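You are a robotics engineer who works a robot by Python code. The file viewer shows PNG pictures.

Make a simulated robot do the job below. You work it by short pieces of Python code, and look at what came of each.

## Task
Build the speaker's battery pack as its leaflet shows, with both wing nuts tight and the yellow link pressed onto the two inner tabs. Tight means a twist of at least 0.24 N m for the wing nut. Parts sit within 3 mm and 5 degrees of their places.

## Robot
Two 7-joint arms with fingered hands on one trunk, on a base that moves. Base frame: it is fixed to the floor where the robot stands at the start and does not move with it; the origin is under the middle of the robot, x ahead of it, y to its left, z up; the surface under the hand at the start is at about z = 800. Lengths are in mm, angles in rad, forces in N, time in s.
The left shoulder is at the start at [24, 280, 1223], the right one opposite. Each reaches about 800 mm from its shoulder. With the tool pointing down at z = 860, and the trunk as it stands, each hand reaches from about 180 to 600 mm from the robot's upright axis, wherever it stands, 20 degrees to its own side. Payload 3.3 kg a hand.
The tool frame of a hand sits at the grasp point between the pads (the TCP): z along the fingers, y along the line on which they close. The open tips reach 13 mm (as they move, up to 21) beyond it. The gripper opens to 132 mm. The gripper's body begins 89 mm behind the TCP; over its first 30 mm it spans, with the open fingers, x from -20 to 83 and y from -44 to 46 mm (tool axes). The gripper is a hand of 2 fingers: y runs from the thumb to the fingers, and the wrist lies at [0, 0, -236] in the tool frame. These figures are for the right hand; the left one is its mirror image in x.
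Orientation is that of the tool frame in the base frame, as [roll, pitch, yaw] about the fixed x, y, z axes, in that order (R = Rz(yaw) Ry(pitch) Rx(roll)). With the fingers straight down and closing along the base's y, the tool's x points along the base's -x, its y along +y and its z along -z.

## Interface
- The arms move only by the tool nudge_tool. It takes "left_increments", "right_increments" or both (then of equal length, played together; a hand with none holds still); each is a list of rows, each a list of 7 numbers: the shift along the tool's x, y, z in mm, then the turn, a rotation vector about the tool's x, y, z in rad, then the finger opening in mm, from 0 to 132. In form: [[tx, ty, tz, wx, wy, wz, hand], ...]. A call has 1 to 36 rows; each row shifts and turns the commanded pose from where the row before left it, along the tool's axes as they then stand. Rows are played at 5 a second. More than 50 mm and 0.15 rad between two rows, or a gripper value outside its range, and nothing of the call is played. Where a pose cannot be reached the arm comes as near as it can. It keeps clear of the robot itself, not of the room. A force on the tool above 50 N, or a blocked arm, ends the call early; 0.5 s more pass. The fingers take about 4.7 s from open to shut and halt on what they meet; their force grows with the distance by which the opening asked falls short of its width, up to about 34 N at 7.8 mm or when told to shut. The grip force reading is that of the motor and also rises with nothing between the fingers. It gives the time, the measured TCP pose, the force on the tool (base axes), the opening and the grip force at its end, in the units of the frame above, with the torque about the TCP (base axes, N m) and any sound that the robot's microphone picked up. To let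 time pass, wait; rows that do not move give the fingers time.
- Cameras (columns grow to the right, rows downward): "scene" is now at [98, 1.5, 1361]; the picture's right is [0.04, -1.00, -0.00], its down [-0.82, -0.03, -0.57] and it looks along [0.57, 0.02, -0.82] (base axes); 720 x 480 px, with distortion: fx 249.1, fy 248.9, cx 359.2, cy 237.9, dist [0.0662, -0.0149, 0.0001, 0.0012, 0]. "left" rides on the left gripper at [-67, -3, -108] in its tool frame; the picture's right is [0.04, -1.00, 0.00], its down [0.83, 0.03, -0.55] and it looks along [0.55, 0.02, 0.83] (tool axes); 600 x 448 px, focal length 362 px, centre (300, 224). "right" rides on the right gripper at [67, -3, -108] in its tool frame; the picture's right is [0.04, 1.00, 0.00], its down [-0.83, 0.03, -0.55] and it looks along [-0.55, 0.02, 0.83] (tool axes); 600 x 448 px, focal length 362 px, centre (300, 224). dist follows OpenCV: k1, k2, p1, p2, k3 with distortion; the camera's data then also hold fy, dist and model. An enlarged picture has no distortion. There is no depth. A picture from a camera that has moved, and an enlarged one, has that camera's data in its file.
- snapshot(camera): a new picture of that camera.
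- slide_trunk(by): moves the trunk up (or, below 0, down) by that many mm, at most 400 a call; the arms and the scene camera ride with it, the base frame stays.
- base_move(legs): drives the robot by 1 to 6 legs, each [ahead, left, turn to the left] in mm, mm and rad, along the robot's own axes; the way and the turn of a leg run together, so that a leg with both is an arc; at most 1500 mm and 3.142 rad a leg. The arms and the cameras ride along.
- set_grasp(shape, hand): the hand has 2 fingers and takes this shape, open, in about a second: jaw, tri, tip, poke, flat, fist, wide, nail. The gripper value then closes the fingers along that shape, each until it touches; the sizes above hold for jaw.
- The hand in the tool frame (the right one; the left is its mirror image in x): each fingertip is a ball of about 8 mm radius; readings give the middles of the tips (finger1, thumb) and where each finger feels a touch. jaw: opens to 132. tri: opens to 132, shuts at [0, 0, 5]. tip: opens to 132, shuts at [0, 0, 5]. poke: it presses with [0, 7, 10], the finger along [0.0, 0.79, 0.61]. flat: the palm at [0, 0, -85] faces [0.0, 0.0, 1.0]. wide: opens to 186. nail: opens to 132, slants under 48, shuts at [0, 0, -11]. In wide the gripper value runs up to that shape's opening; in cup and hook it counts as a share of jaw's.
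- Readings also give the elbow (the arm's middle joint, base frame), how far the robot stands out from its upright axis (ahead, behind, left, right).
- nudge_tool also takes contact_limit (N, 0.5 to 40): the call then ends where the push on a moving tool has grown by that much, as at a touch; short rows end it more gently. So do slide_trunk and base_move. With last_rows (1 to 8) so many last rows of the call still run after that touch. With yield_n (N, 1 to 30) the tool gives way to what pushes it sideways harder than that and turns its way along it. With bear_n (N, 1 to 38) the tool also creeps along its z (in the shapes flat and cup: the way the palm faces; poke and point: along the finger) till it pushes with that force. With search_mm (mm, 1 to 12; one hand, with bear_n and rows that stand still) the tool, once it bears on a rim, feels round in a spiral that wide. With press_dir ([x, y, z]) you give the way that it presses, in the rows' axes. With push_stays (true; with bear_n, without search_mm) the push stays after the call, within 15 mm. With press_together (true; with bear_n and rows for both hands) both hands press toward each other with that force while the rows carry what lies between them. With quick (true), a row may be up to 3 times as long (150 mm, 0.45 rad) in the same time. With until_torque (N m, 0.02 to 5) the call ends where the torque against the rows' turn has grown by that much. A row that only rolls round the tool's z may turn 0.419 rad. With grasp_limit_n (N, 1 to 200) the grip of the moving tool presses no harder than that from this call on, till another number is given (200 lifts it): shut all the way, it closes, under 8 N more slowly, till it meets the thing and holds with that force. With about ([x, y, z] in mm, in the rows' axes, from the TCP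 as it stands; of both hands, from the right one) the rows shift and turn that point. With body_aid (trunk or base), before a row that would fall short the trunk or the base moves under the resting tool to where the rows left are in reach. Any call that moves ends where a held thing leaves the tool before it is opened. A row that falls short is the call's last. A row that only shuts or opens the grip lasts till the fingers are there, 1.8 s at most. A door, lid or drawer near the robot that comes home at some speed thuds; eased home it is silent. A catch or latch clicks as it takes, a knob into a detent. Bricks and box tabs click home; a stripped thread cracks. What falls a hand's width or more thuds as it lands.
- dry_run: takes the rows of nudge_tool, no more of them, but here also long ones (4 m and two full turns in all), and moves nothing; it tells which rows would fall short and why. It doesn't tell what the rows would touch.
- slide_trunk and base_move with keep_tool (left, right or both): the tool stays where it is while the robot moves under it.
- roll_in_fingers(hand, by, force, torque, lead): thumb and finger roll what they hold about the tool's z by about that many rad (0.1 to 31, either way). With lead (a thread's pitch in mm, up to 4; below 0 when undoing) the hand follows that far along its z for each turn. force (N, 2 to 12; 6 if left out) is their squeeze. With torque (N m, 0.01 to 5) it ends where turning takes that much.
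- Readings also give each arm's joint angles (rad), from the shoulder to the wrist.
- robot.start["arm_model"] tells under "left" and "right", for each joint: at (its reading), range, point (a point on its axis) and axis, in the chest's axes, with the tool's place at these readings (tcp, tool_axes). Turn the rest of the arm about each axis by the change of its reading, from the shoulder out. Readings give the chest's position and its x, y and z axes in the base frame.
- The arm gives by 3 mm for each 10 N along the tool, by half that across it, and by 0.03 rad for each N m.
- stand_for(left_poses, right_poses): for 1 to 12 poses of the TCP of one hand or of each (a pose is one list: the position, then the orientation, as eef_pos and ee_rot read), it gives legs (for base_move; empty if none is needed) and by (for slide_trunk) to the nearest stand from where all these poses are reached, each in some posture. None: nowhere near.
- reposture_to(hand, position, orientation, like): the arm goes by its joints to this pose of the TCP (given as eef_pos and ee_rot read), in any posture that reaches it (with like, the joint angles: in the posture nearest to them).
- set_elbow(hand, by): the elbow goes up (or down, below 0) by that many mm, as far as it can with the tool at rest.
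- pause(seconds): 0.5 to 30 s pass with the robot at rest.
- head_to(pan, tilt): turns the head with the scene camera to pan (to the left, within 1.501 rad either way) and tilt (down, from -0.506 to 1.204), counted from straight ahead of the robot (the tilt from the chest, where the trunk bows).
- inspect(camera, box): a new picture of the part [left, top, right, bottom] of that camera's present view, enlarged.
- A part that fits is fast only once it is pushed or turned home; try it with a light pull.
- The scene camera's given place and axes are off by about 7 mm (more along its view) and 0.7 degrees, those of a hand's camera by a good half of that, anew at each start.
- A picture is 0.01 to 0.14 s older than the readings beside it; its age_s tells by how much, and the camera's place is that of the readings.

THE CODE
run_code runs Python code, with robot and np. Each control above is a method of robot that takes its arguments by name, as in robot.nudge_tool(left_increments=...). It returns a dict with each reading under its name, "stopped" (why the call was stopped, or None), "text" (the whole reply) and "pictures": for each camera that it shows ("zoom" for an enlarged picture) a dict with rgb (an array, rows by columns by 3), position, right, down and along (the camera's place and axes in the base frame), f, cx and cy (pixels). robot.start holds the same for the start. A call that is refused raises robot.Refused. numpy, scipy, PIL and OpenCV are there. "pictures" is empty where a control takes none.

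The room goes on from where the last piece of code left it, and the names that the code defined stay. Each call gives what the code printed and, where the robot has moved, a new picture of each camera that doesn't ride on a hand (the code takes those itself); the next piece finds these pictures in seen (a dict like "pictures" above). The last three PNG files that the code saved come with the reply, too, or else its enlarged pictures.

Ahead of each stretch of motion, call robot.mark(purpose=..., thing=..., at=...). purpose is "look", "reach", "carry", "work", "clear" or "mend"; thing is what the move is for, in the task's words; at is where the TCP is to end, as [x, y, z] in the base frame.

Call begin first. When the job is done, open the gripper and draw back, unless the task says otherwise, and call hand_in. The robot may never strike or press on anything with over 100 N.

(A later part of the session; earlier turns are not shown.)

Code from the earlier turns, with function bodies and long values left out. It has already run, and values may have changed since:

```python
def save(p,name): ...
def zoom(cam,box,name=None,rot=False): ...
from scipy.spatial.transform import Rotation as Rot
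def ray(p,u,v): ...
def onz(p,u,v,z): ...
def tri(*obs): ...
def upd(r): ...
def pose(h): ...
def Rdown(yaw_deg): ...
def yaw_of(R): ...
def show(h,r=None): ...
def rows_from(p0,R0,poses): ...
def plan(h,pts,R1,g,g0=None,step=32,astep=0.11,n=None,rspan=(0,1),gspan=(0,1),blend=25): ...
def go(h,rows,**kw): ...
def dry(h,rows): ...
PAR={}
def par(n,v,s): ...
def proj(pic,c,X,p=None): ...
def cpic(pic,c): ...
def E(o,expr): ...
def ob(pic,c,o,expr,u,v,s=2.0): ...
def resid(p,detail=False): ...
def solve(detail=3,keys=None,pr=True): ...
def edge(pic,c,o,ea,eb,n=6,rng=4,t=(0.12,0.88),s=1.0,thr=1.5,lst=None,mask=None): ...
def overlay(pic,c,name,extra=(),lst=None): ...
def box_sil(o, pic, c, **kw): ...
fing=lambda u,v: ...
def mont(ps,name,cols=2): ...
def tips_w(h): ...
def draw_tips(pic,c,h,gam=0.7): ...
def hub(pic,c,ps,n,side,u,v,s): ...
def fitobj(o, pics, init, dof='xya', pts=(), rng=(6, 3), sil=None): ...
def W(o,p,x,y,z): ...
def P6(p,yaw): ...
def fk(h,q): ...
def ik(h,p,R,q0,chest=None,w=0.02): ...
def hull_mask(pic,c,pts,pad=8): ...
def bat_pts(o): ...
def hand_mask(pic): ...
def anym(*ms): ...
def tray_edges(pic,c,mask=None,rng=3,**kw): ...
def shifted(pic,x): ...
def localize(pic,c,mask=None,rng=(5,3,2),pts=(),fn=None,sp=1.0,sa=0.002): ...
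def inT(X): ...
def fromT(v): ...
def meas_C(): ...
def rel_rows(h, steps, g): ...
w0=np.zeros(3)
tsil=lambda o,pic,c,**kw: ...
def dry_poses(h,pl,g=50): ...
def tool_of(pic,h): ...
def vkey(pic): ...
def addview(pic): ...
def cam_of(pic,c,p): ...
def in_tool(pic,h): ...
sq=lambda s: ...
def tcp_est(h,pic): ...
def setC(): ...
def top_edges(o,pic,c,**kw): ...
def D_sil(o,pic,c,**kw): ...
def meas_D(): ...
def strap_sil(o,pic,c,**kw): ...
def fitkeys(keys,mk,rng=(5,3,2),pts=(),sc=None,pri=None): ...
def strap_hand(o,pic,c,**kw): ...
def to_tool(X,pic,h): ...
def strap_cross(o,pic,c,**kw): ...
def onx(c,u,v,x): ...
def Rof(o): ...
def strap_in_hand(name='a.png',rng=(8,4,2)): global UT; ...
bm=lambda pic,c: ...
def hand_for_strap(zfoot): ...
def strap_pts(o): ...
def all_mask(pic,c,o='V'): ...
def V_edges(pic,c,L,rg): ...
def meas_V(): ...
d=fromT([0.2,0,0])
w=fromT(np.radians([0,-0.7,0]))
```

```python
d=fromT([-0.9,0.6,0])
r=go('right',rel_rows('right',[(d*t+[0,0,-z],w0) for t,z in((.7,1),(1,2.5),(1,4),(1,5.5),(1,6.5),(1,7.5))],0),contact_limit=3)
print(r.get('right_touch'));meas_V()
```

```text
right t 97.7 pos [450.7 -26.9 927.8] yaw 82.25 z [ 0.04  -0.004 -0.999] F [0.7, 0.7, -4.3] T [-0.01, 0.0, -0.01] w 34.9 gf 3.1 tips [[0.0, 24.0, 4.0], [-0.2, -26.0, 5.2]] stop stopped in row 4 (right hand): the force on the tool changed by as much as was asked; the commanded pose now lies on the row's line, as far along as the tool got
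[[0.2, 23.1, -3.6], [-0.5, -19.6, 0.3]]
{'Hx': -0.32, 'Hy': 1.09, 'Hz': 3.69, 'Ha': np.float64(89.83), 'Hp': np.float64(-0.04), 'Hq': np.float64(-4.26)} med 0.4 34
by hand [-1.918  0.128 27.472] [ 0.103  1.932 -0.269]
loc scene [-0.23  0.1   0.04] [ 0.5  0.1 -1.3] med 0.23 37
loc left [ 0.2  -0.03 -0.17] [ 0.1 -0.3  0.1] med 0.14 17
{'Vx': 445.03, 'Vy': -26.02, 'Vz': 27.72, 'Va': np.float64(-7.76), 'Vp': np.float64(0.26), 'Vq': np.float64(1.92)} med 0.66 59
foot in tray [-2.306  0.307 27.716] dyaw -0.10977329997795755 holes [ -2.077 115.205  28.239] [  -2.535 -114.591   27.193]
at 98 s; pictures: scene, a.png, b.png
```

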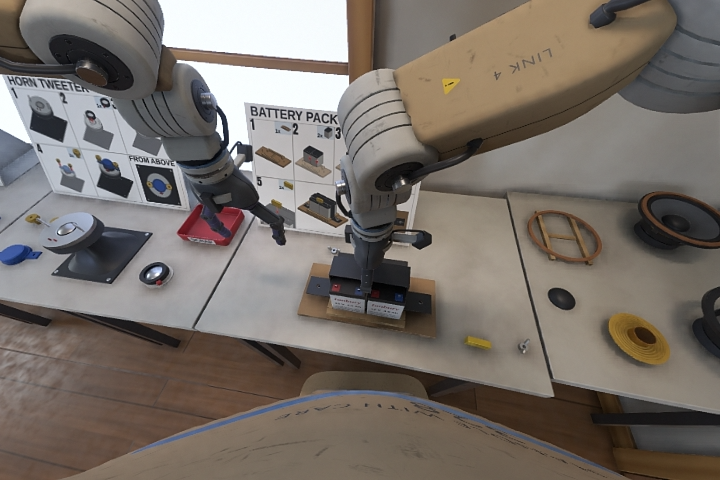

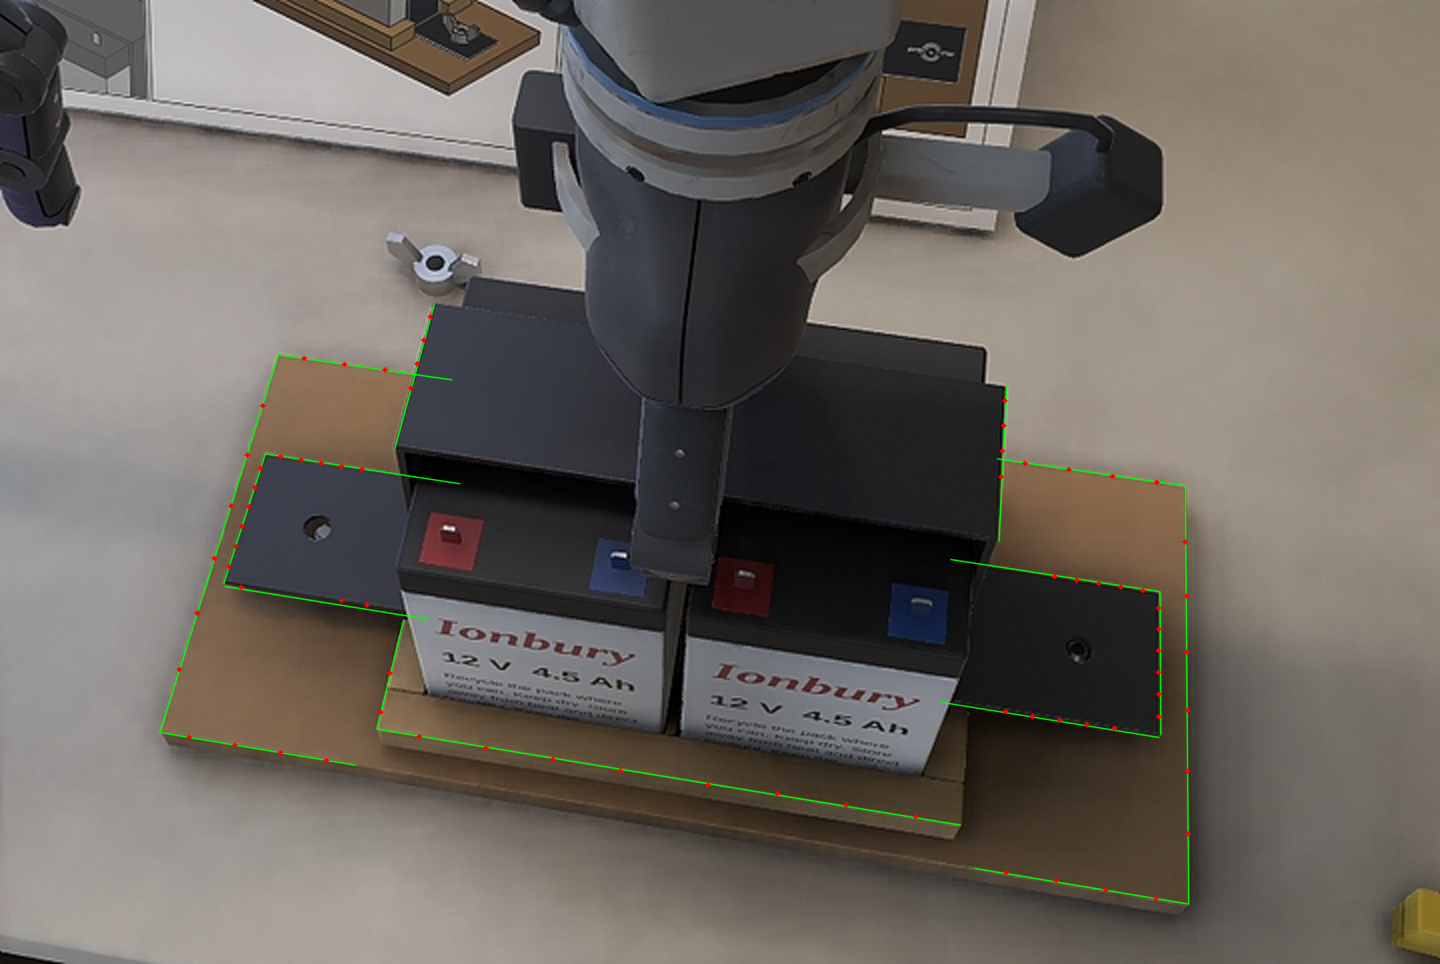

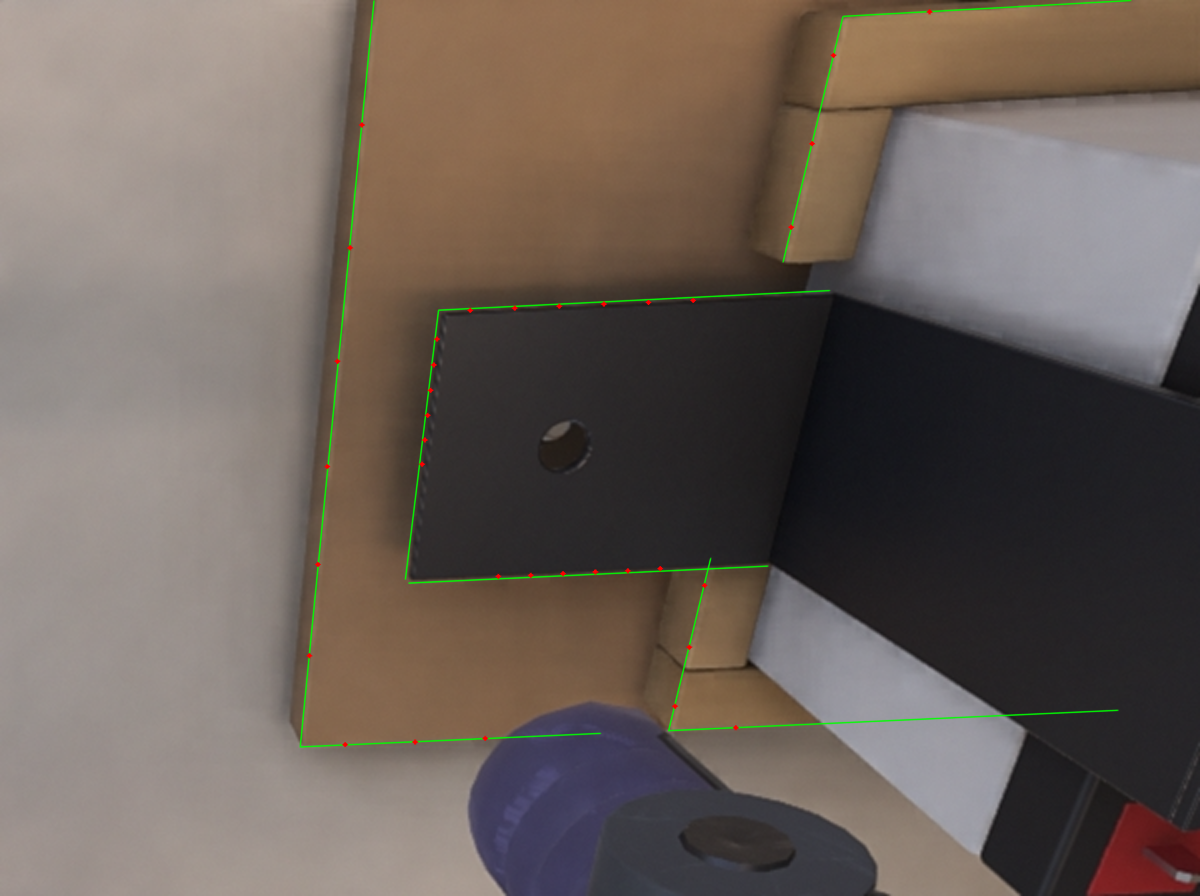

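```python
robot.mark(purpose='carry',thing='strap',at=[460.5,-28,927.5])
d=fromT([10,0,0]);w=fromT(np.radians([0,2.3,0]))
r=go('right',rel_rows('right',[(d*.25+[0,0,.4],w0),(d*.6+[0,0,.6],w0),(d*.85+[0,0,.5],w*.2),(d+[0,0,0.1],w*.6),(d+[0,0,-0.4],w)],0))
print(r.get('right_touch'));meas_V()
```

```text
right t 98.9 pos [459.5 -27.1 929.4] yaw 82.25 z [ 0.003 -0.002 -1.   ] F [-0.5, 0.2, -3.7] T [-0.01, -0.05, 0.0] w 35.0 gf 2.7 tips [[0.0, 24.0, 4.0], [-0.2, -26.0, 5.2]] stop None
[[-0.6, 24.1, -4.1], [-0.3, -20.1, 0.3]]
{'Hx': -0.66, 'Hy': 1.26, 'Hz': 3.41, 'Ha': np.float64(89.84), 'Hp': np.float64(0.2), 'Hq': np.float64(-4.78)} med 0.2 34
by hand [ 1.75   0.104 28.869] [-0.317  4.576 -0.275]
loc scene [-0.13  0.04 -0.05] [ 0.4  0.1 -0.5] med 0.18 38
loc left [ 0.16 -0.04 -0.02] [-0.  -0.3 -0. ] med 0.13 17
{'Vx': 448.94, 'Vy': -26.65, 'Vz': 28.37, 'Va': np.float64(-7.55), 'Vp': np.float64(-0.18), 'Vq': np.float64(4.58)} med 0.56 54
foot in tray [ 1.654  0.195 28.369] dyaw 0.0998987076483419 holes [  1.44  115.094  28.017] [   1.869 -114.703   28.721]
at 99 s; pictures: scene, a.png, b.png
```

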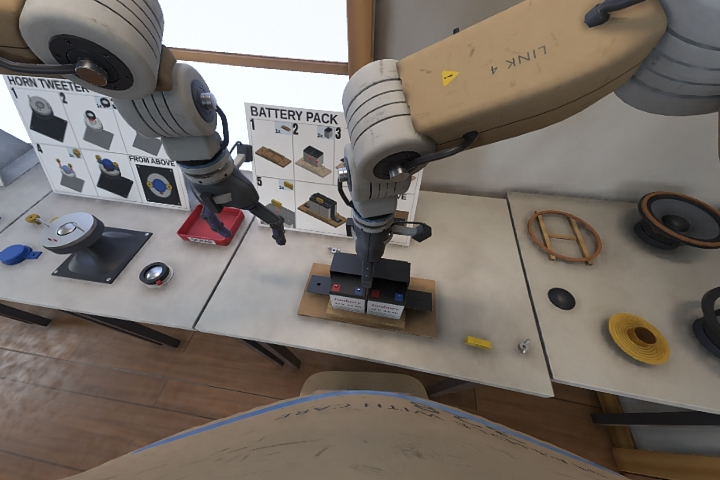

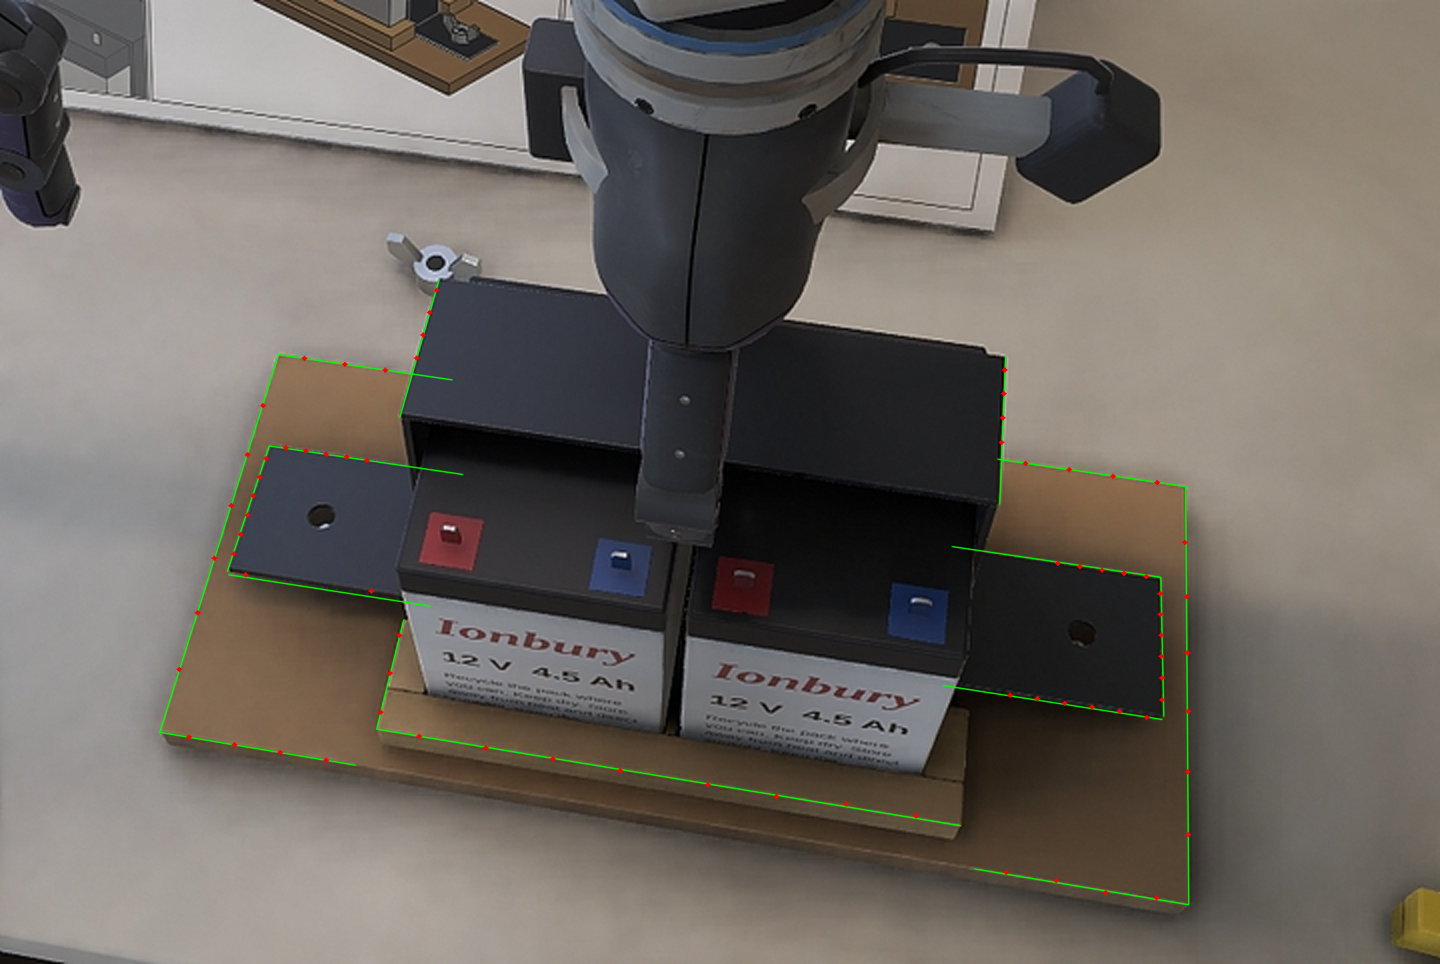

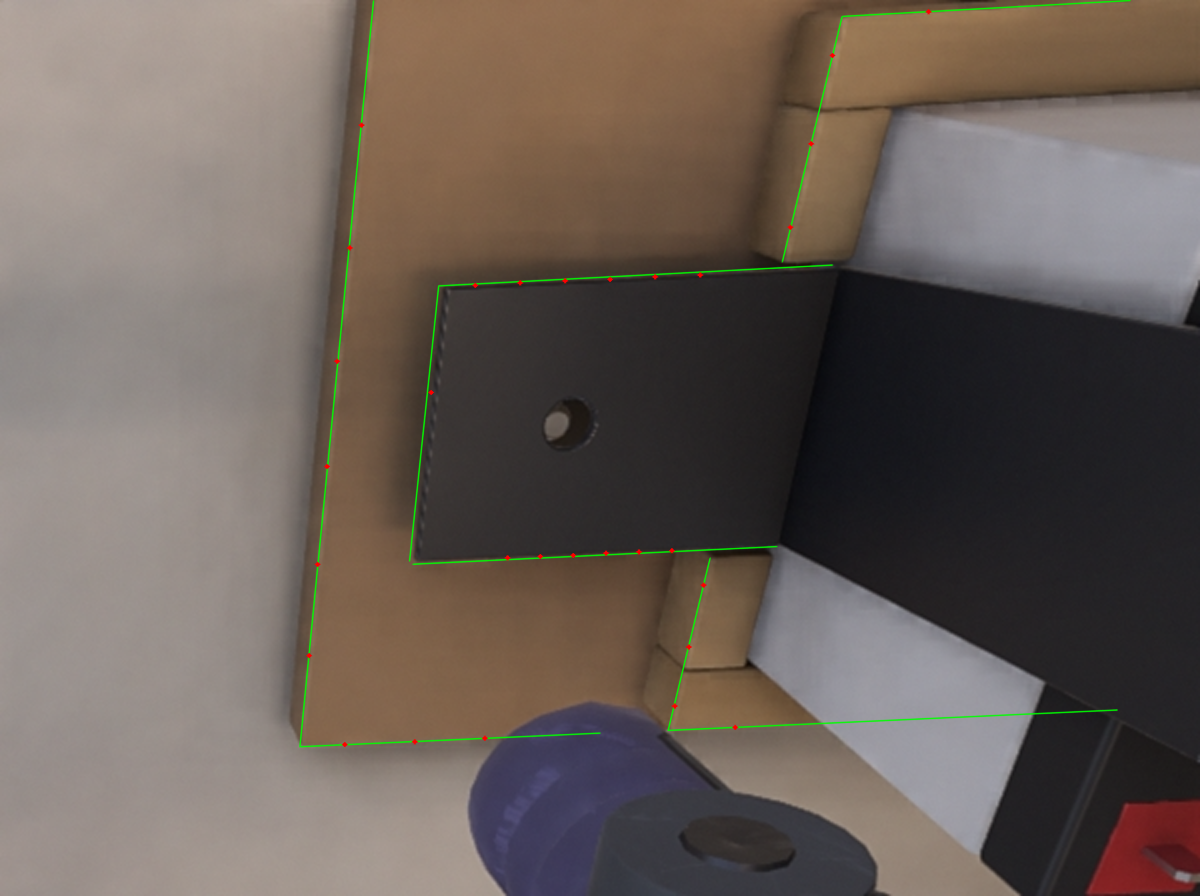

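```python
d=fromT([3.2,0,0])
r=go('right',rel_rows('right',[(d*.6,w0),(d,w0),(d+[0,0,-0.8],w0),(d+[0,0,-1.7],w0)],0))
print(r.get('right_touch'));meas_V()
```

```text
right t 100.0 pos [464.  -28.5 925.9] yaw 82.25 z [ 0.003 -0.002 -1.   ] F [-0.8, 0.5, -2.2] T [-0.02, 0.0, -0.04] w 35.0 gf 3.1 tips [[0.0, 24.0, 4.0], [-0.1, -24.8, 3.9]] stop None
[[0.0, 23.8, -3.5], [-0.3, -22.0, 2.6]]
{'Hx': -0.75, 'Hy': 1.36, 'Hz': 3.88, 'Ha': np.float64(89.76), 'Hp': np.float64(0.03), 'Hq': np.float64(-4.21)} med 0.25 33
by hand [ 7.064 -0.037 26.911] [-0.145  4.005 -0.346]
loc scene [-0.06 -0.   -0.1 ] [ 0.3  0.  -0.6] med 0.16 39
loc left [0.23 0.08 0.11] [-0.1 -0.6 -0.7] med 0.15 15
{'Vx': 453.6, 'Vy': -27.61, 'Vz': 26.82, 'Va': np.float64(-7.62), 'Vp': np.float64(0.06), 'Vq': np.float64(4.01)} med 0.6 53
foot in tray [ 6.395 -0.135 26.825] dyaw 0.029170595700084147 holes [  6.34  114.765  26.943] [   6.449 -115.034   26.707]
at 100 s; pictures: scene, a.png, b.png
```

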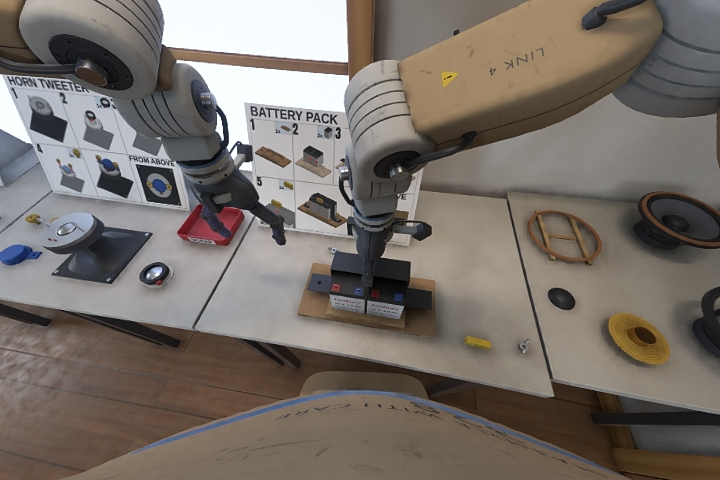

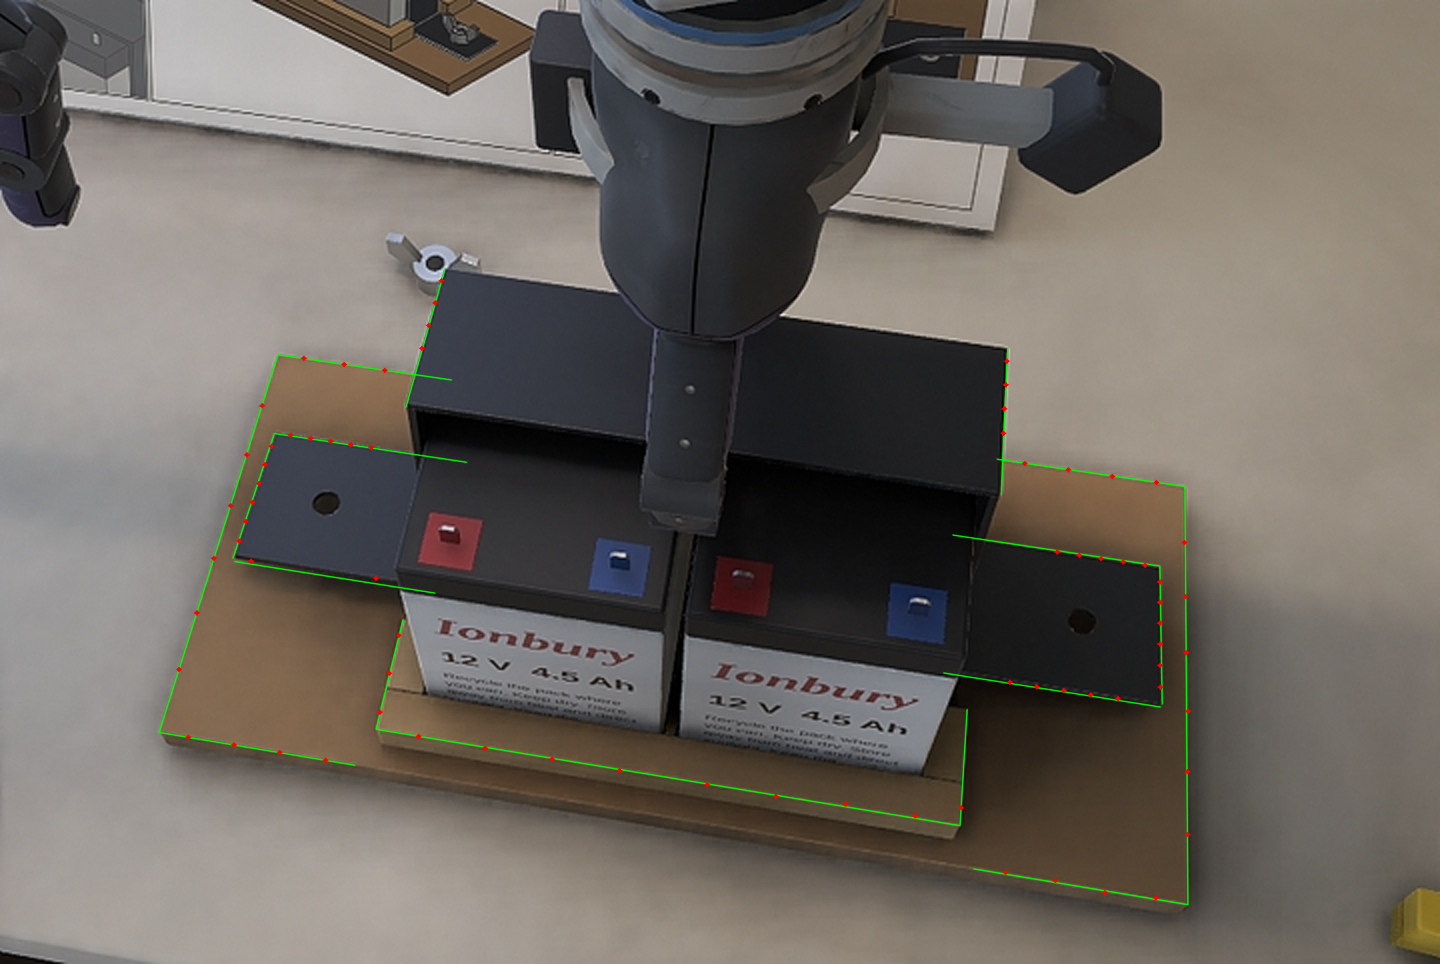

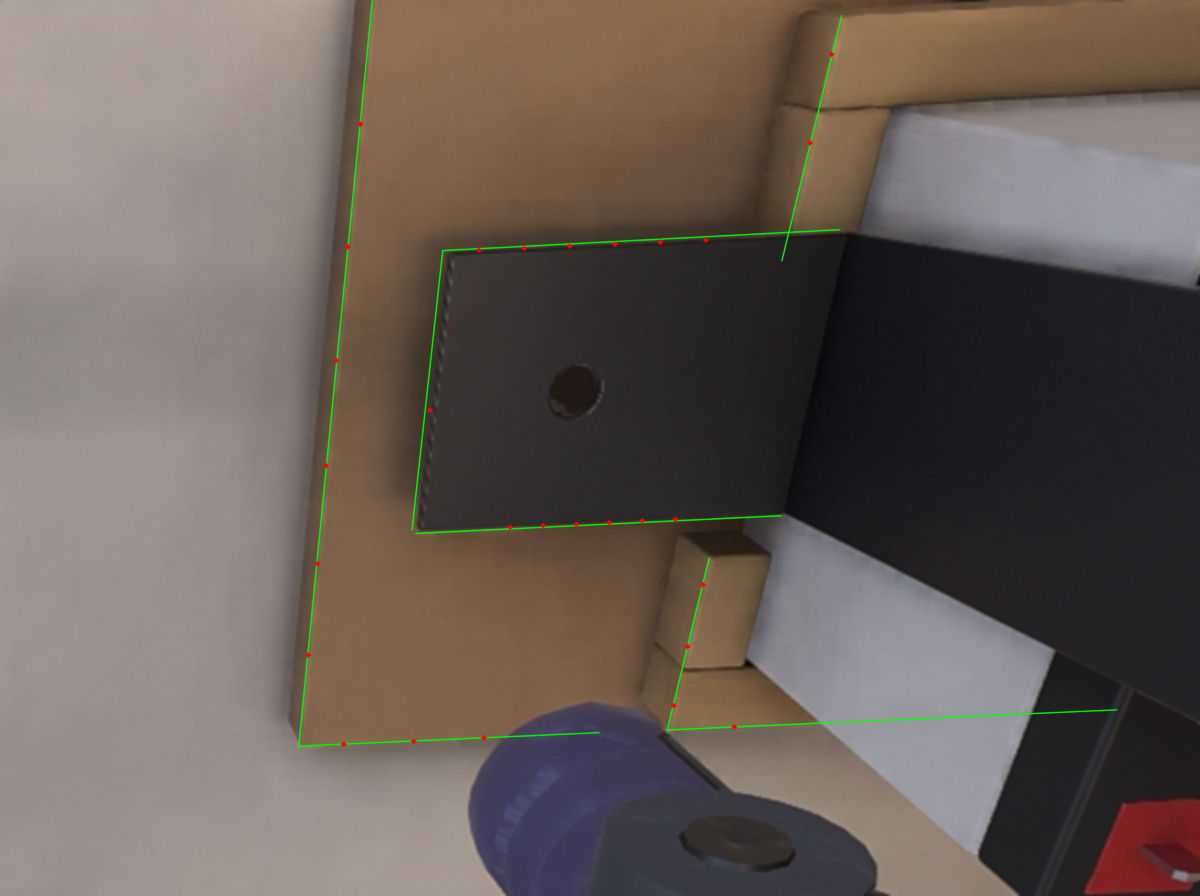

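```python
d=fromT([-12,0,0])
r=go('right',rel_rows('right',[(d*t+[0,0,0.2],w0) for t in(.04,.12,.27,.45,.63,.8,.93,1)],43))
print(r.get('right_touch'));PAR.update(Hq=np.radians(2.5),Hz=1.5,Hy=2);strap_in_hand('c.png',rng=(16,8,4,2));meas_V()
```

```text
right t 102.5 pos [450.9 -29.3 926.7] yaw 82.25 z [ 0.003 -0.002 -1.   ] F [0.2, 0.9, 1.2] T [-0.02, -0.02, 0.0] w 42.9 gf 0.0 tips [[0.3, 27.9, 3.9], [0.3, -27.9, 3.8]] stop None
[[-0.2, 25.8, 8.6], [0.6, -30.0, 12.1]]
{'Hx': 2.53, 'Hy': 0.44, 'Hz': 1.63, 'Ha': np.float64(89.96), 'Hp': np.float64(0.45), 'Hq': np.float64(1.66)} med 0.35 34
{'Hx': 2.52, 'Hy': 0.44, 'Hz': 1.64, 'Ha': np.float64(89.96), 'Hp': np.float64(0.46), 'Hq': np.float64(1.67)} med 0.35 34
by hand [ 6.359 -0.402 24.676] [-0.57  -1.872 -0.123]
loc scene [-0.19  0.03 -0.1 ] [ 0.3  0.1 -0.7] med 0.24 39
loc left [0.24 0.13 0.02] [ 0.  -0.7 -0.8] med 0.11 15
{'Vx': 453.31, 'Vy': -27.79, 'Vz': 25.26, 'Va': np.float64(-7.74), 'Vp': np.float64(0.02), 'Vq': np.float64(-1.9)} med 0.82 59
foot in tray [ 6.134 -0.345 25.262] dyaw -0.09177894104284778 holes [  6.317 114.554  25.301] [   5.95  -115.244   25.224]
at 103 s; pictures: scene, c.png, a.png, b.png
```

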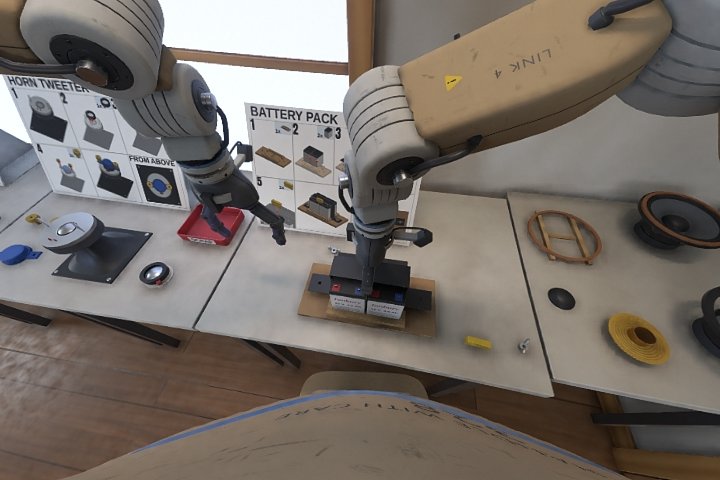

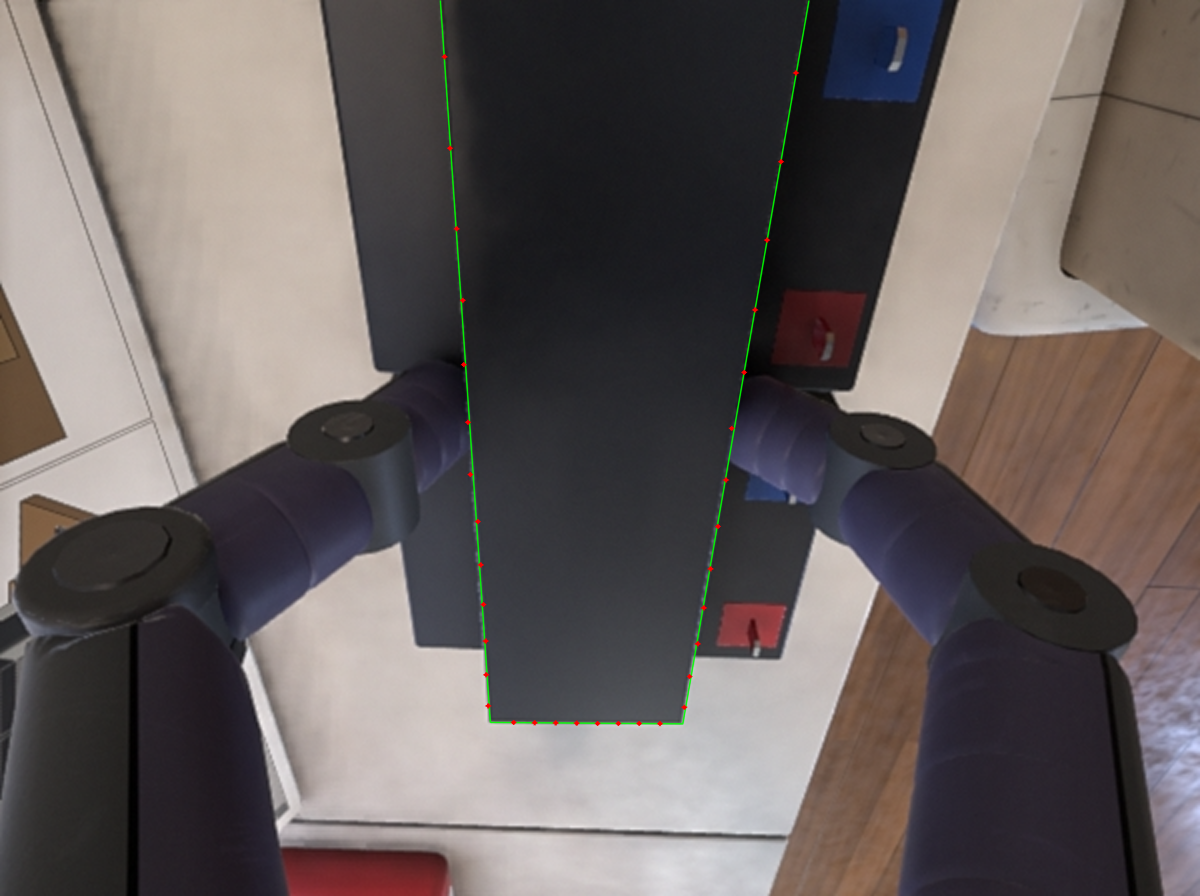

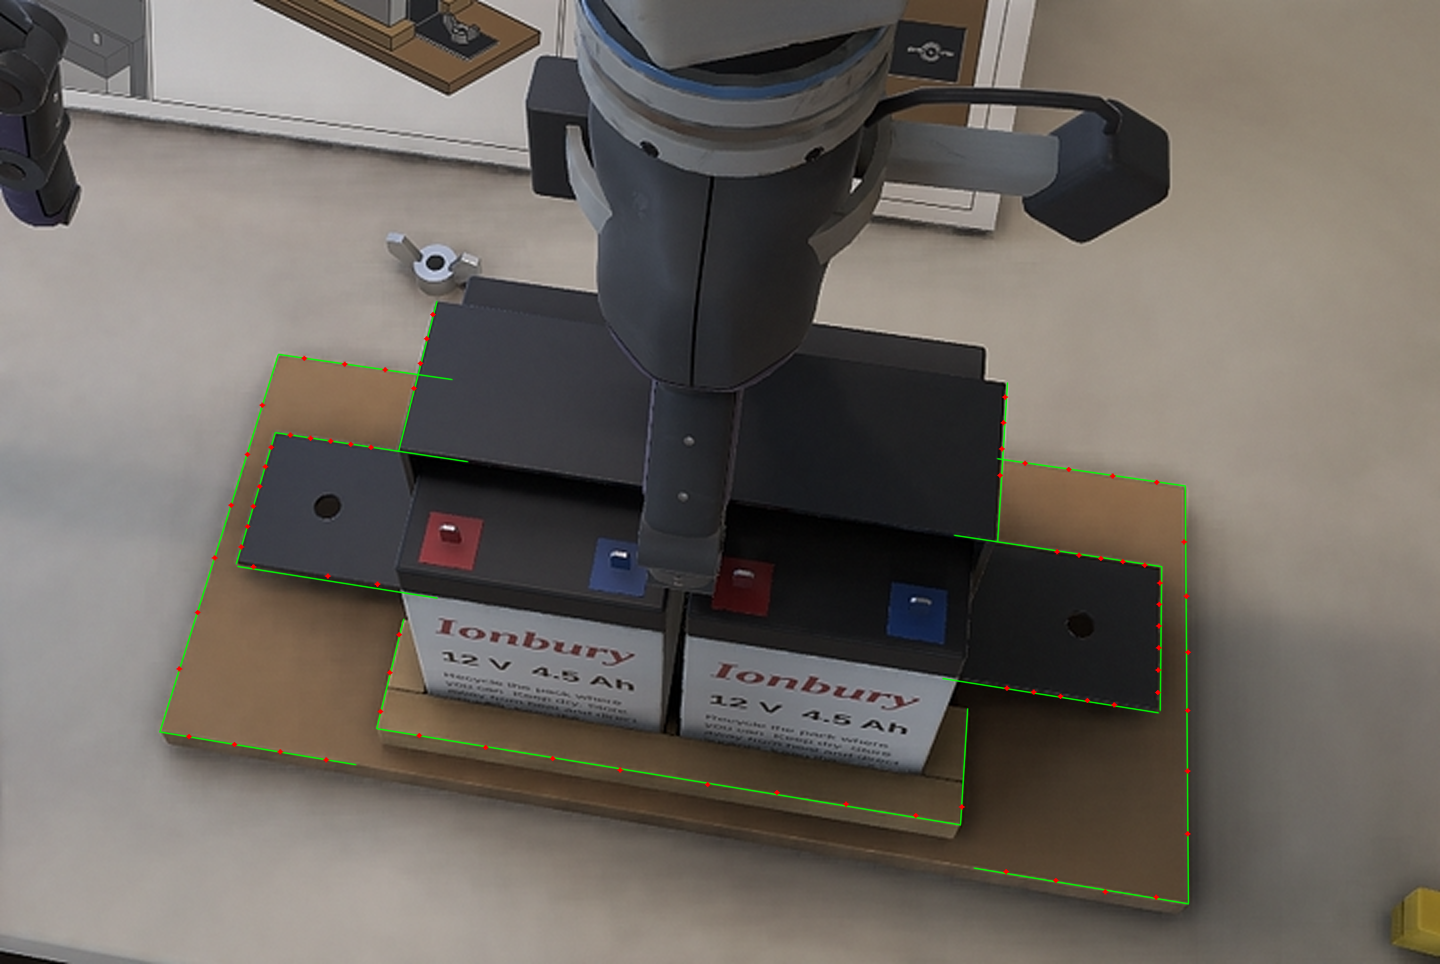

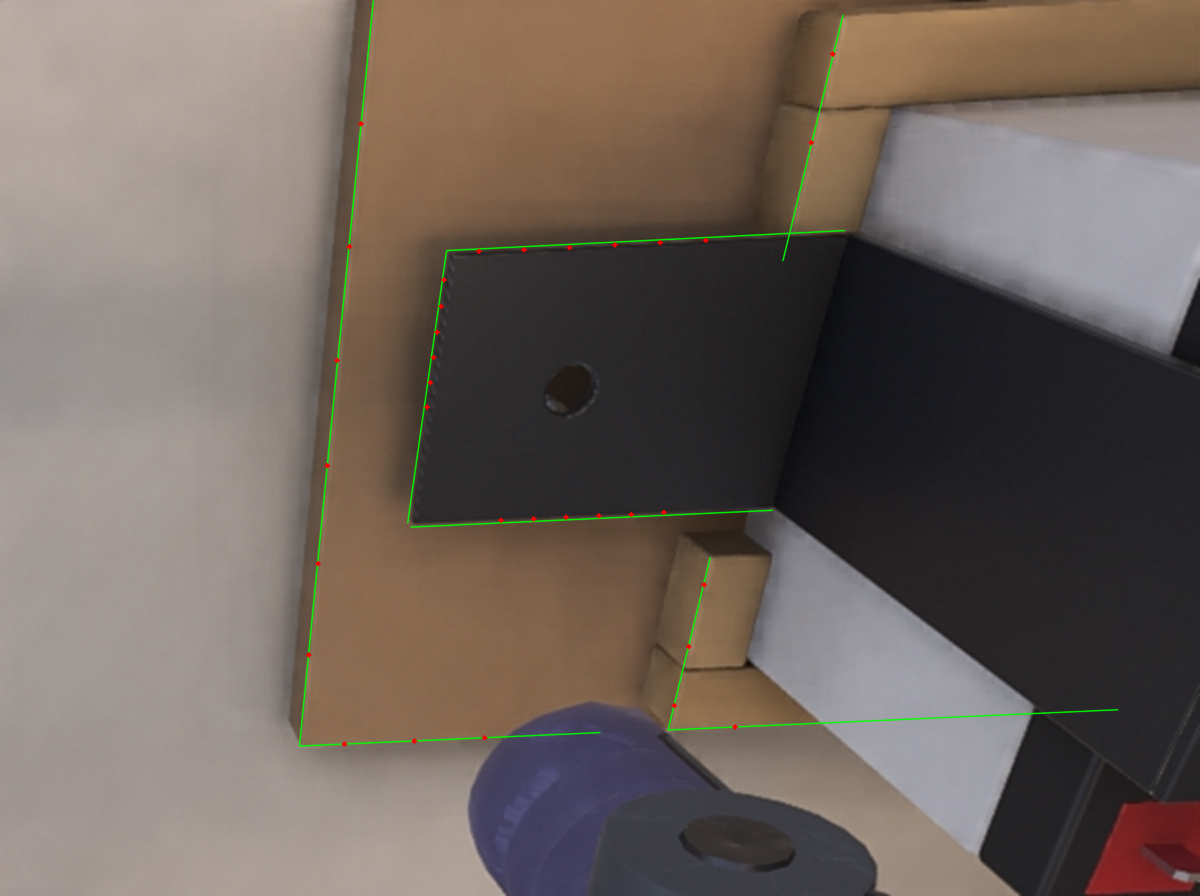

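```python
robot.mark(purpose='carry',thing='strap',at=[445.5,-28,927])
r=go('right',[[0,0,-0.6,0,0,0,43],[0,0,0,0,0,0,0]],grasp_limit_n=4.5)
print(r.get('right_touch'));strap_in_hand(None)
d=fromT([-2,0,0])
r=go('right',rel_rows('right',[([0,0,0.7],w0),(d*.4+[0,0,1.2],w0),(d+[0,0,1.2],w0)],0))
print(r.get('right_touch'));meas_V()
```

```text
right t 103.7 pos [450.8 -27.6 927. ] yaw 82.42 z [ 0.004  0.002 -1.   ] F [-0.7, 0.9, 0.0] T [0.06, 0.14, 0.02] w 38.8 gf 4.7 tips [[-0.1, 28.4, 4.4], [-0.1, -25.5, 3.9]] stop None
[[0.5, 26.9, 6.2], [-0.2, -20.0, -1.2]]
{'Hx': 2.28, 'Hy': 1.68, 'Hz': 0.69, 'Ha': np.float64(89.7), 'Hp': np.float64(0.39), 'Hq': np.float64(2.36)} med 0.3 34
right t 104.6 pos [451.  -27.4 926.5] yaw 82.37 z [ 0.004 -0.    -1.   ] F [0.6, 0.5, -3.0] T [0.0, -0.02, 0.01] w 38.9 gf 4.2 tips [[-0.1, 28.4, 4.4], [-0.1, -25.5, 3.9]] stop None
[[-0.4, 23.3, 3.9], [-0.1, -19.9, -1.0]]
{'Hx': 2.19, 'Hy': 1.59, 'Hz': 0.94, 'Ha': np.float64(89.84), 'Hp': np.float64(0.39), 'Hq': np.float64(1.51)} med 0.38 34
by hand [ 4.57   1.48  23.884] [-0.387 -1.715 -0.138]
loc scene [-0.24  0.05  0.07] [ 0.3  0.1 -0.9] med 0.24 39
loc left [0.2  0.07 0.11] [-0.1 -0.6 -1. ] med 0.18 15
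{'Vx': 450.61, 'Vy': -26.68, 'Vz': 25.28, 'Va': np.float64(-7.83), 'Vp': np.float64(0.02), 'Vq': np.float64(-1.73)} med 0.78 61
foot in tray [ 3.308  0.394 25.28 ] dyaw -0.185701700339849 holes [  3.68  115.293  25.32 ] [   2.936 -114.505   25.239]
at 105 s; pictures: scene, a.png, b.png
```

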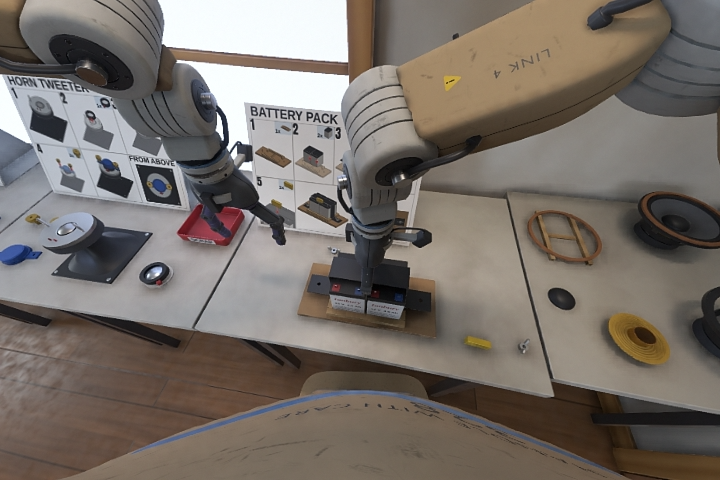

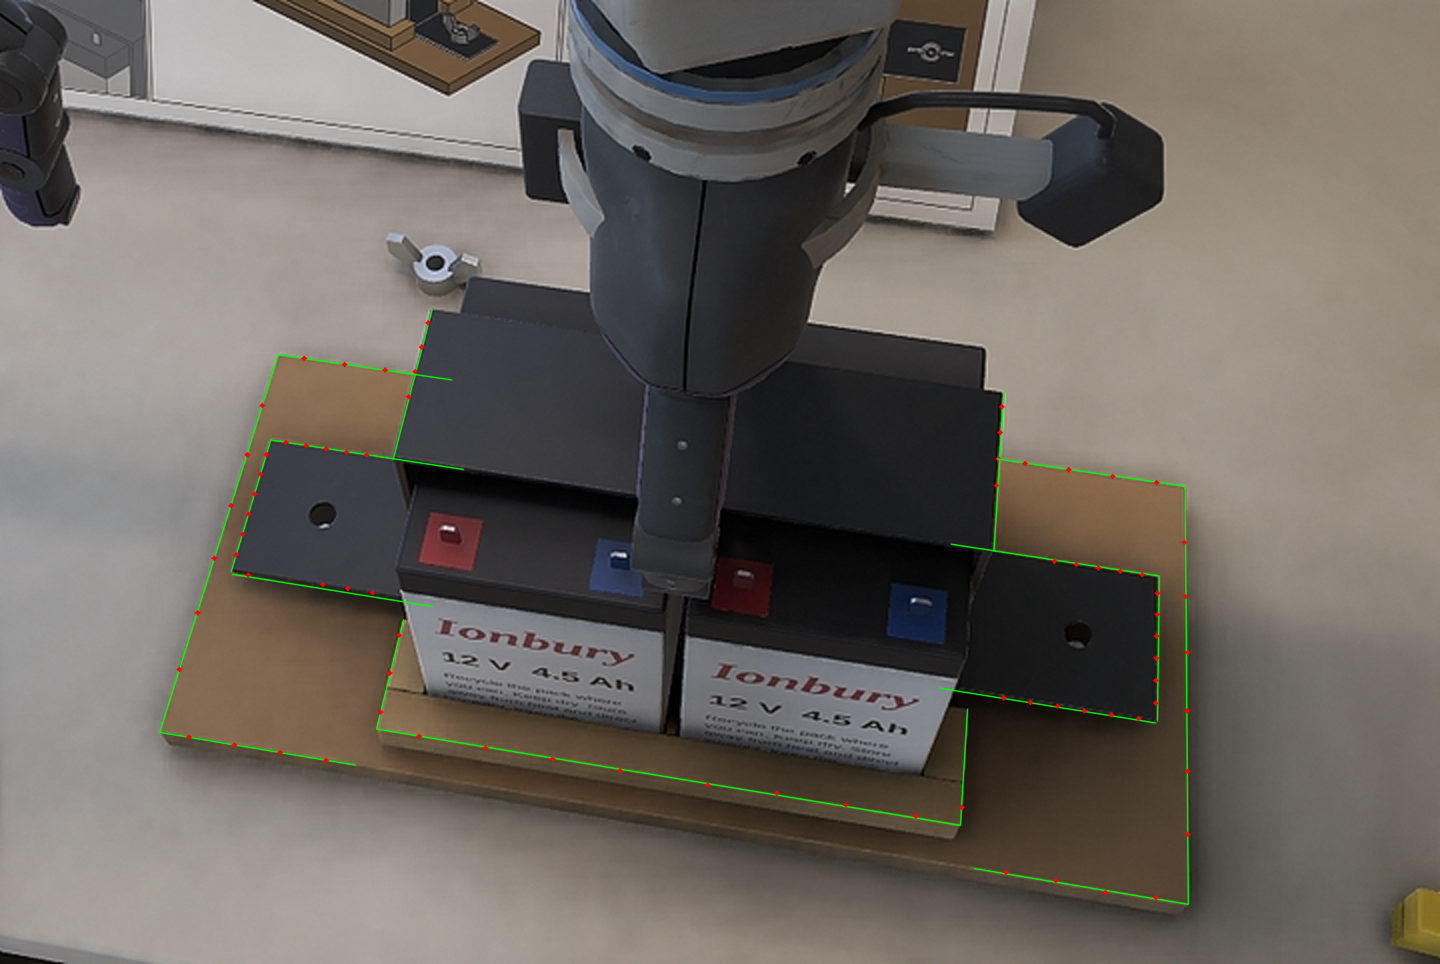

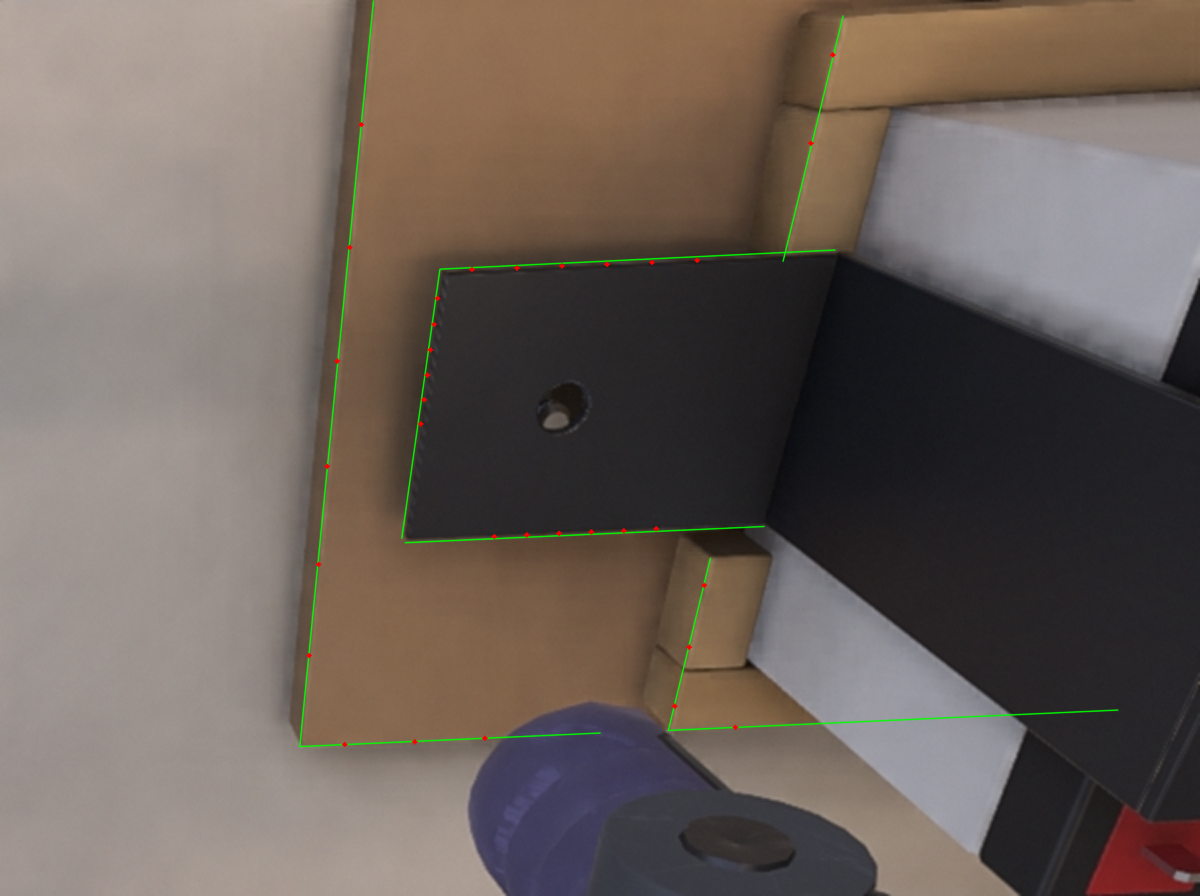

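```python
d=fromT([-3.6,-0.6,0]);w=np.radians([0,0,0.15])
r=go('right',rel_rows('right',[(d*.4,w),(d*.8,w),(d+[0,0,-0.3],w),(d+[0,0,-1.2],w)],0))
print(r.get('right_touch'));meas_V()
```

```text
right t 105.9 pos [445.5 -27.2 926.2] yaw 82.37 z [ 0.004 -0.    -1.   ] F [-0.3, -0.1, -0.6] T [0.0, 0.0, 0.0] w 38.9 gf 4.7 tips [[-0.1, 28.4, 4.4], [-0.1, -25.5, 3.9]] stop None
[[0.1, 24.5, 4.2], [-0.5, -21.3, -1.3]]
{'Hx': 3.26, 'Hy': 1.4, 'Hz': 0.6, 'Ha': np.float64(89.67), 'Hp': np.float64(1.22), 'Hq': np.float64(1.15)} med 0.29 34
by hand [-0.741  0.985 23.196] [-1.221 -1.354 -0.302]
loc scene [-0.23  0.06  0.09] [ 0.3  0.1 -0.9] med 0.22 37
loc left [0.25 0.05 0.1 ] [-0.1 -0.7 -0.9] med 0.23 16
{'Vx': 445.63, 'Vy': -27.28, 'Vz': 24.98, 'Va': np.float64(-7.87), 'Vp': np.float64(-0.5), 'Vq': np.float64(-1.38)} med 0.54 57
foot in tray [-1.542 -0.865 24.983] dyaw -0.22187520271173872 holes [ -1.085 114.029  23.975] [  -2.    -115.759   25.992]
at 106 s; pictures: scene, a.png, b.png
```

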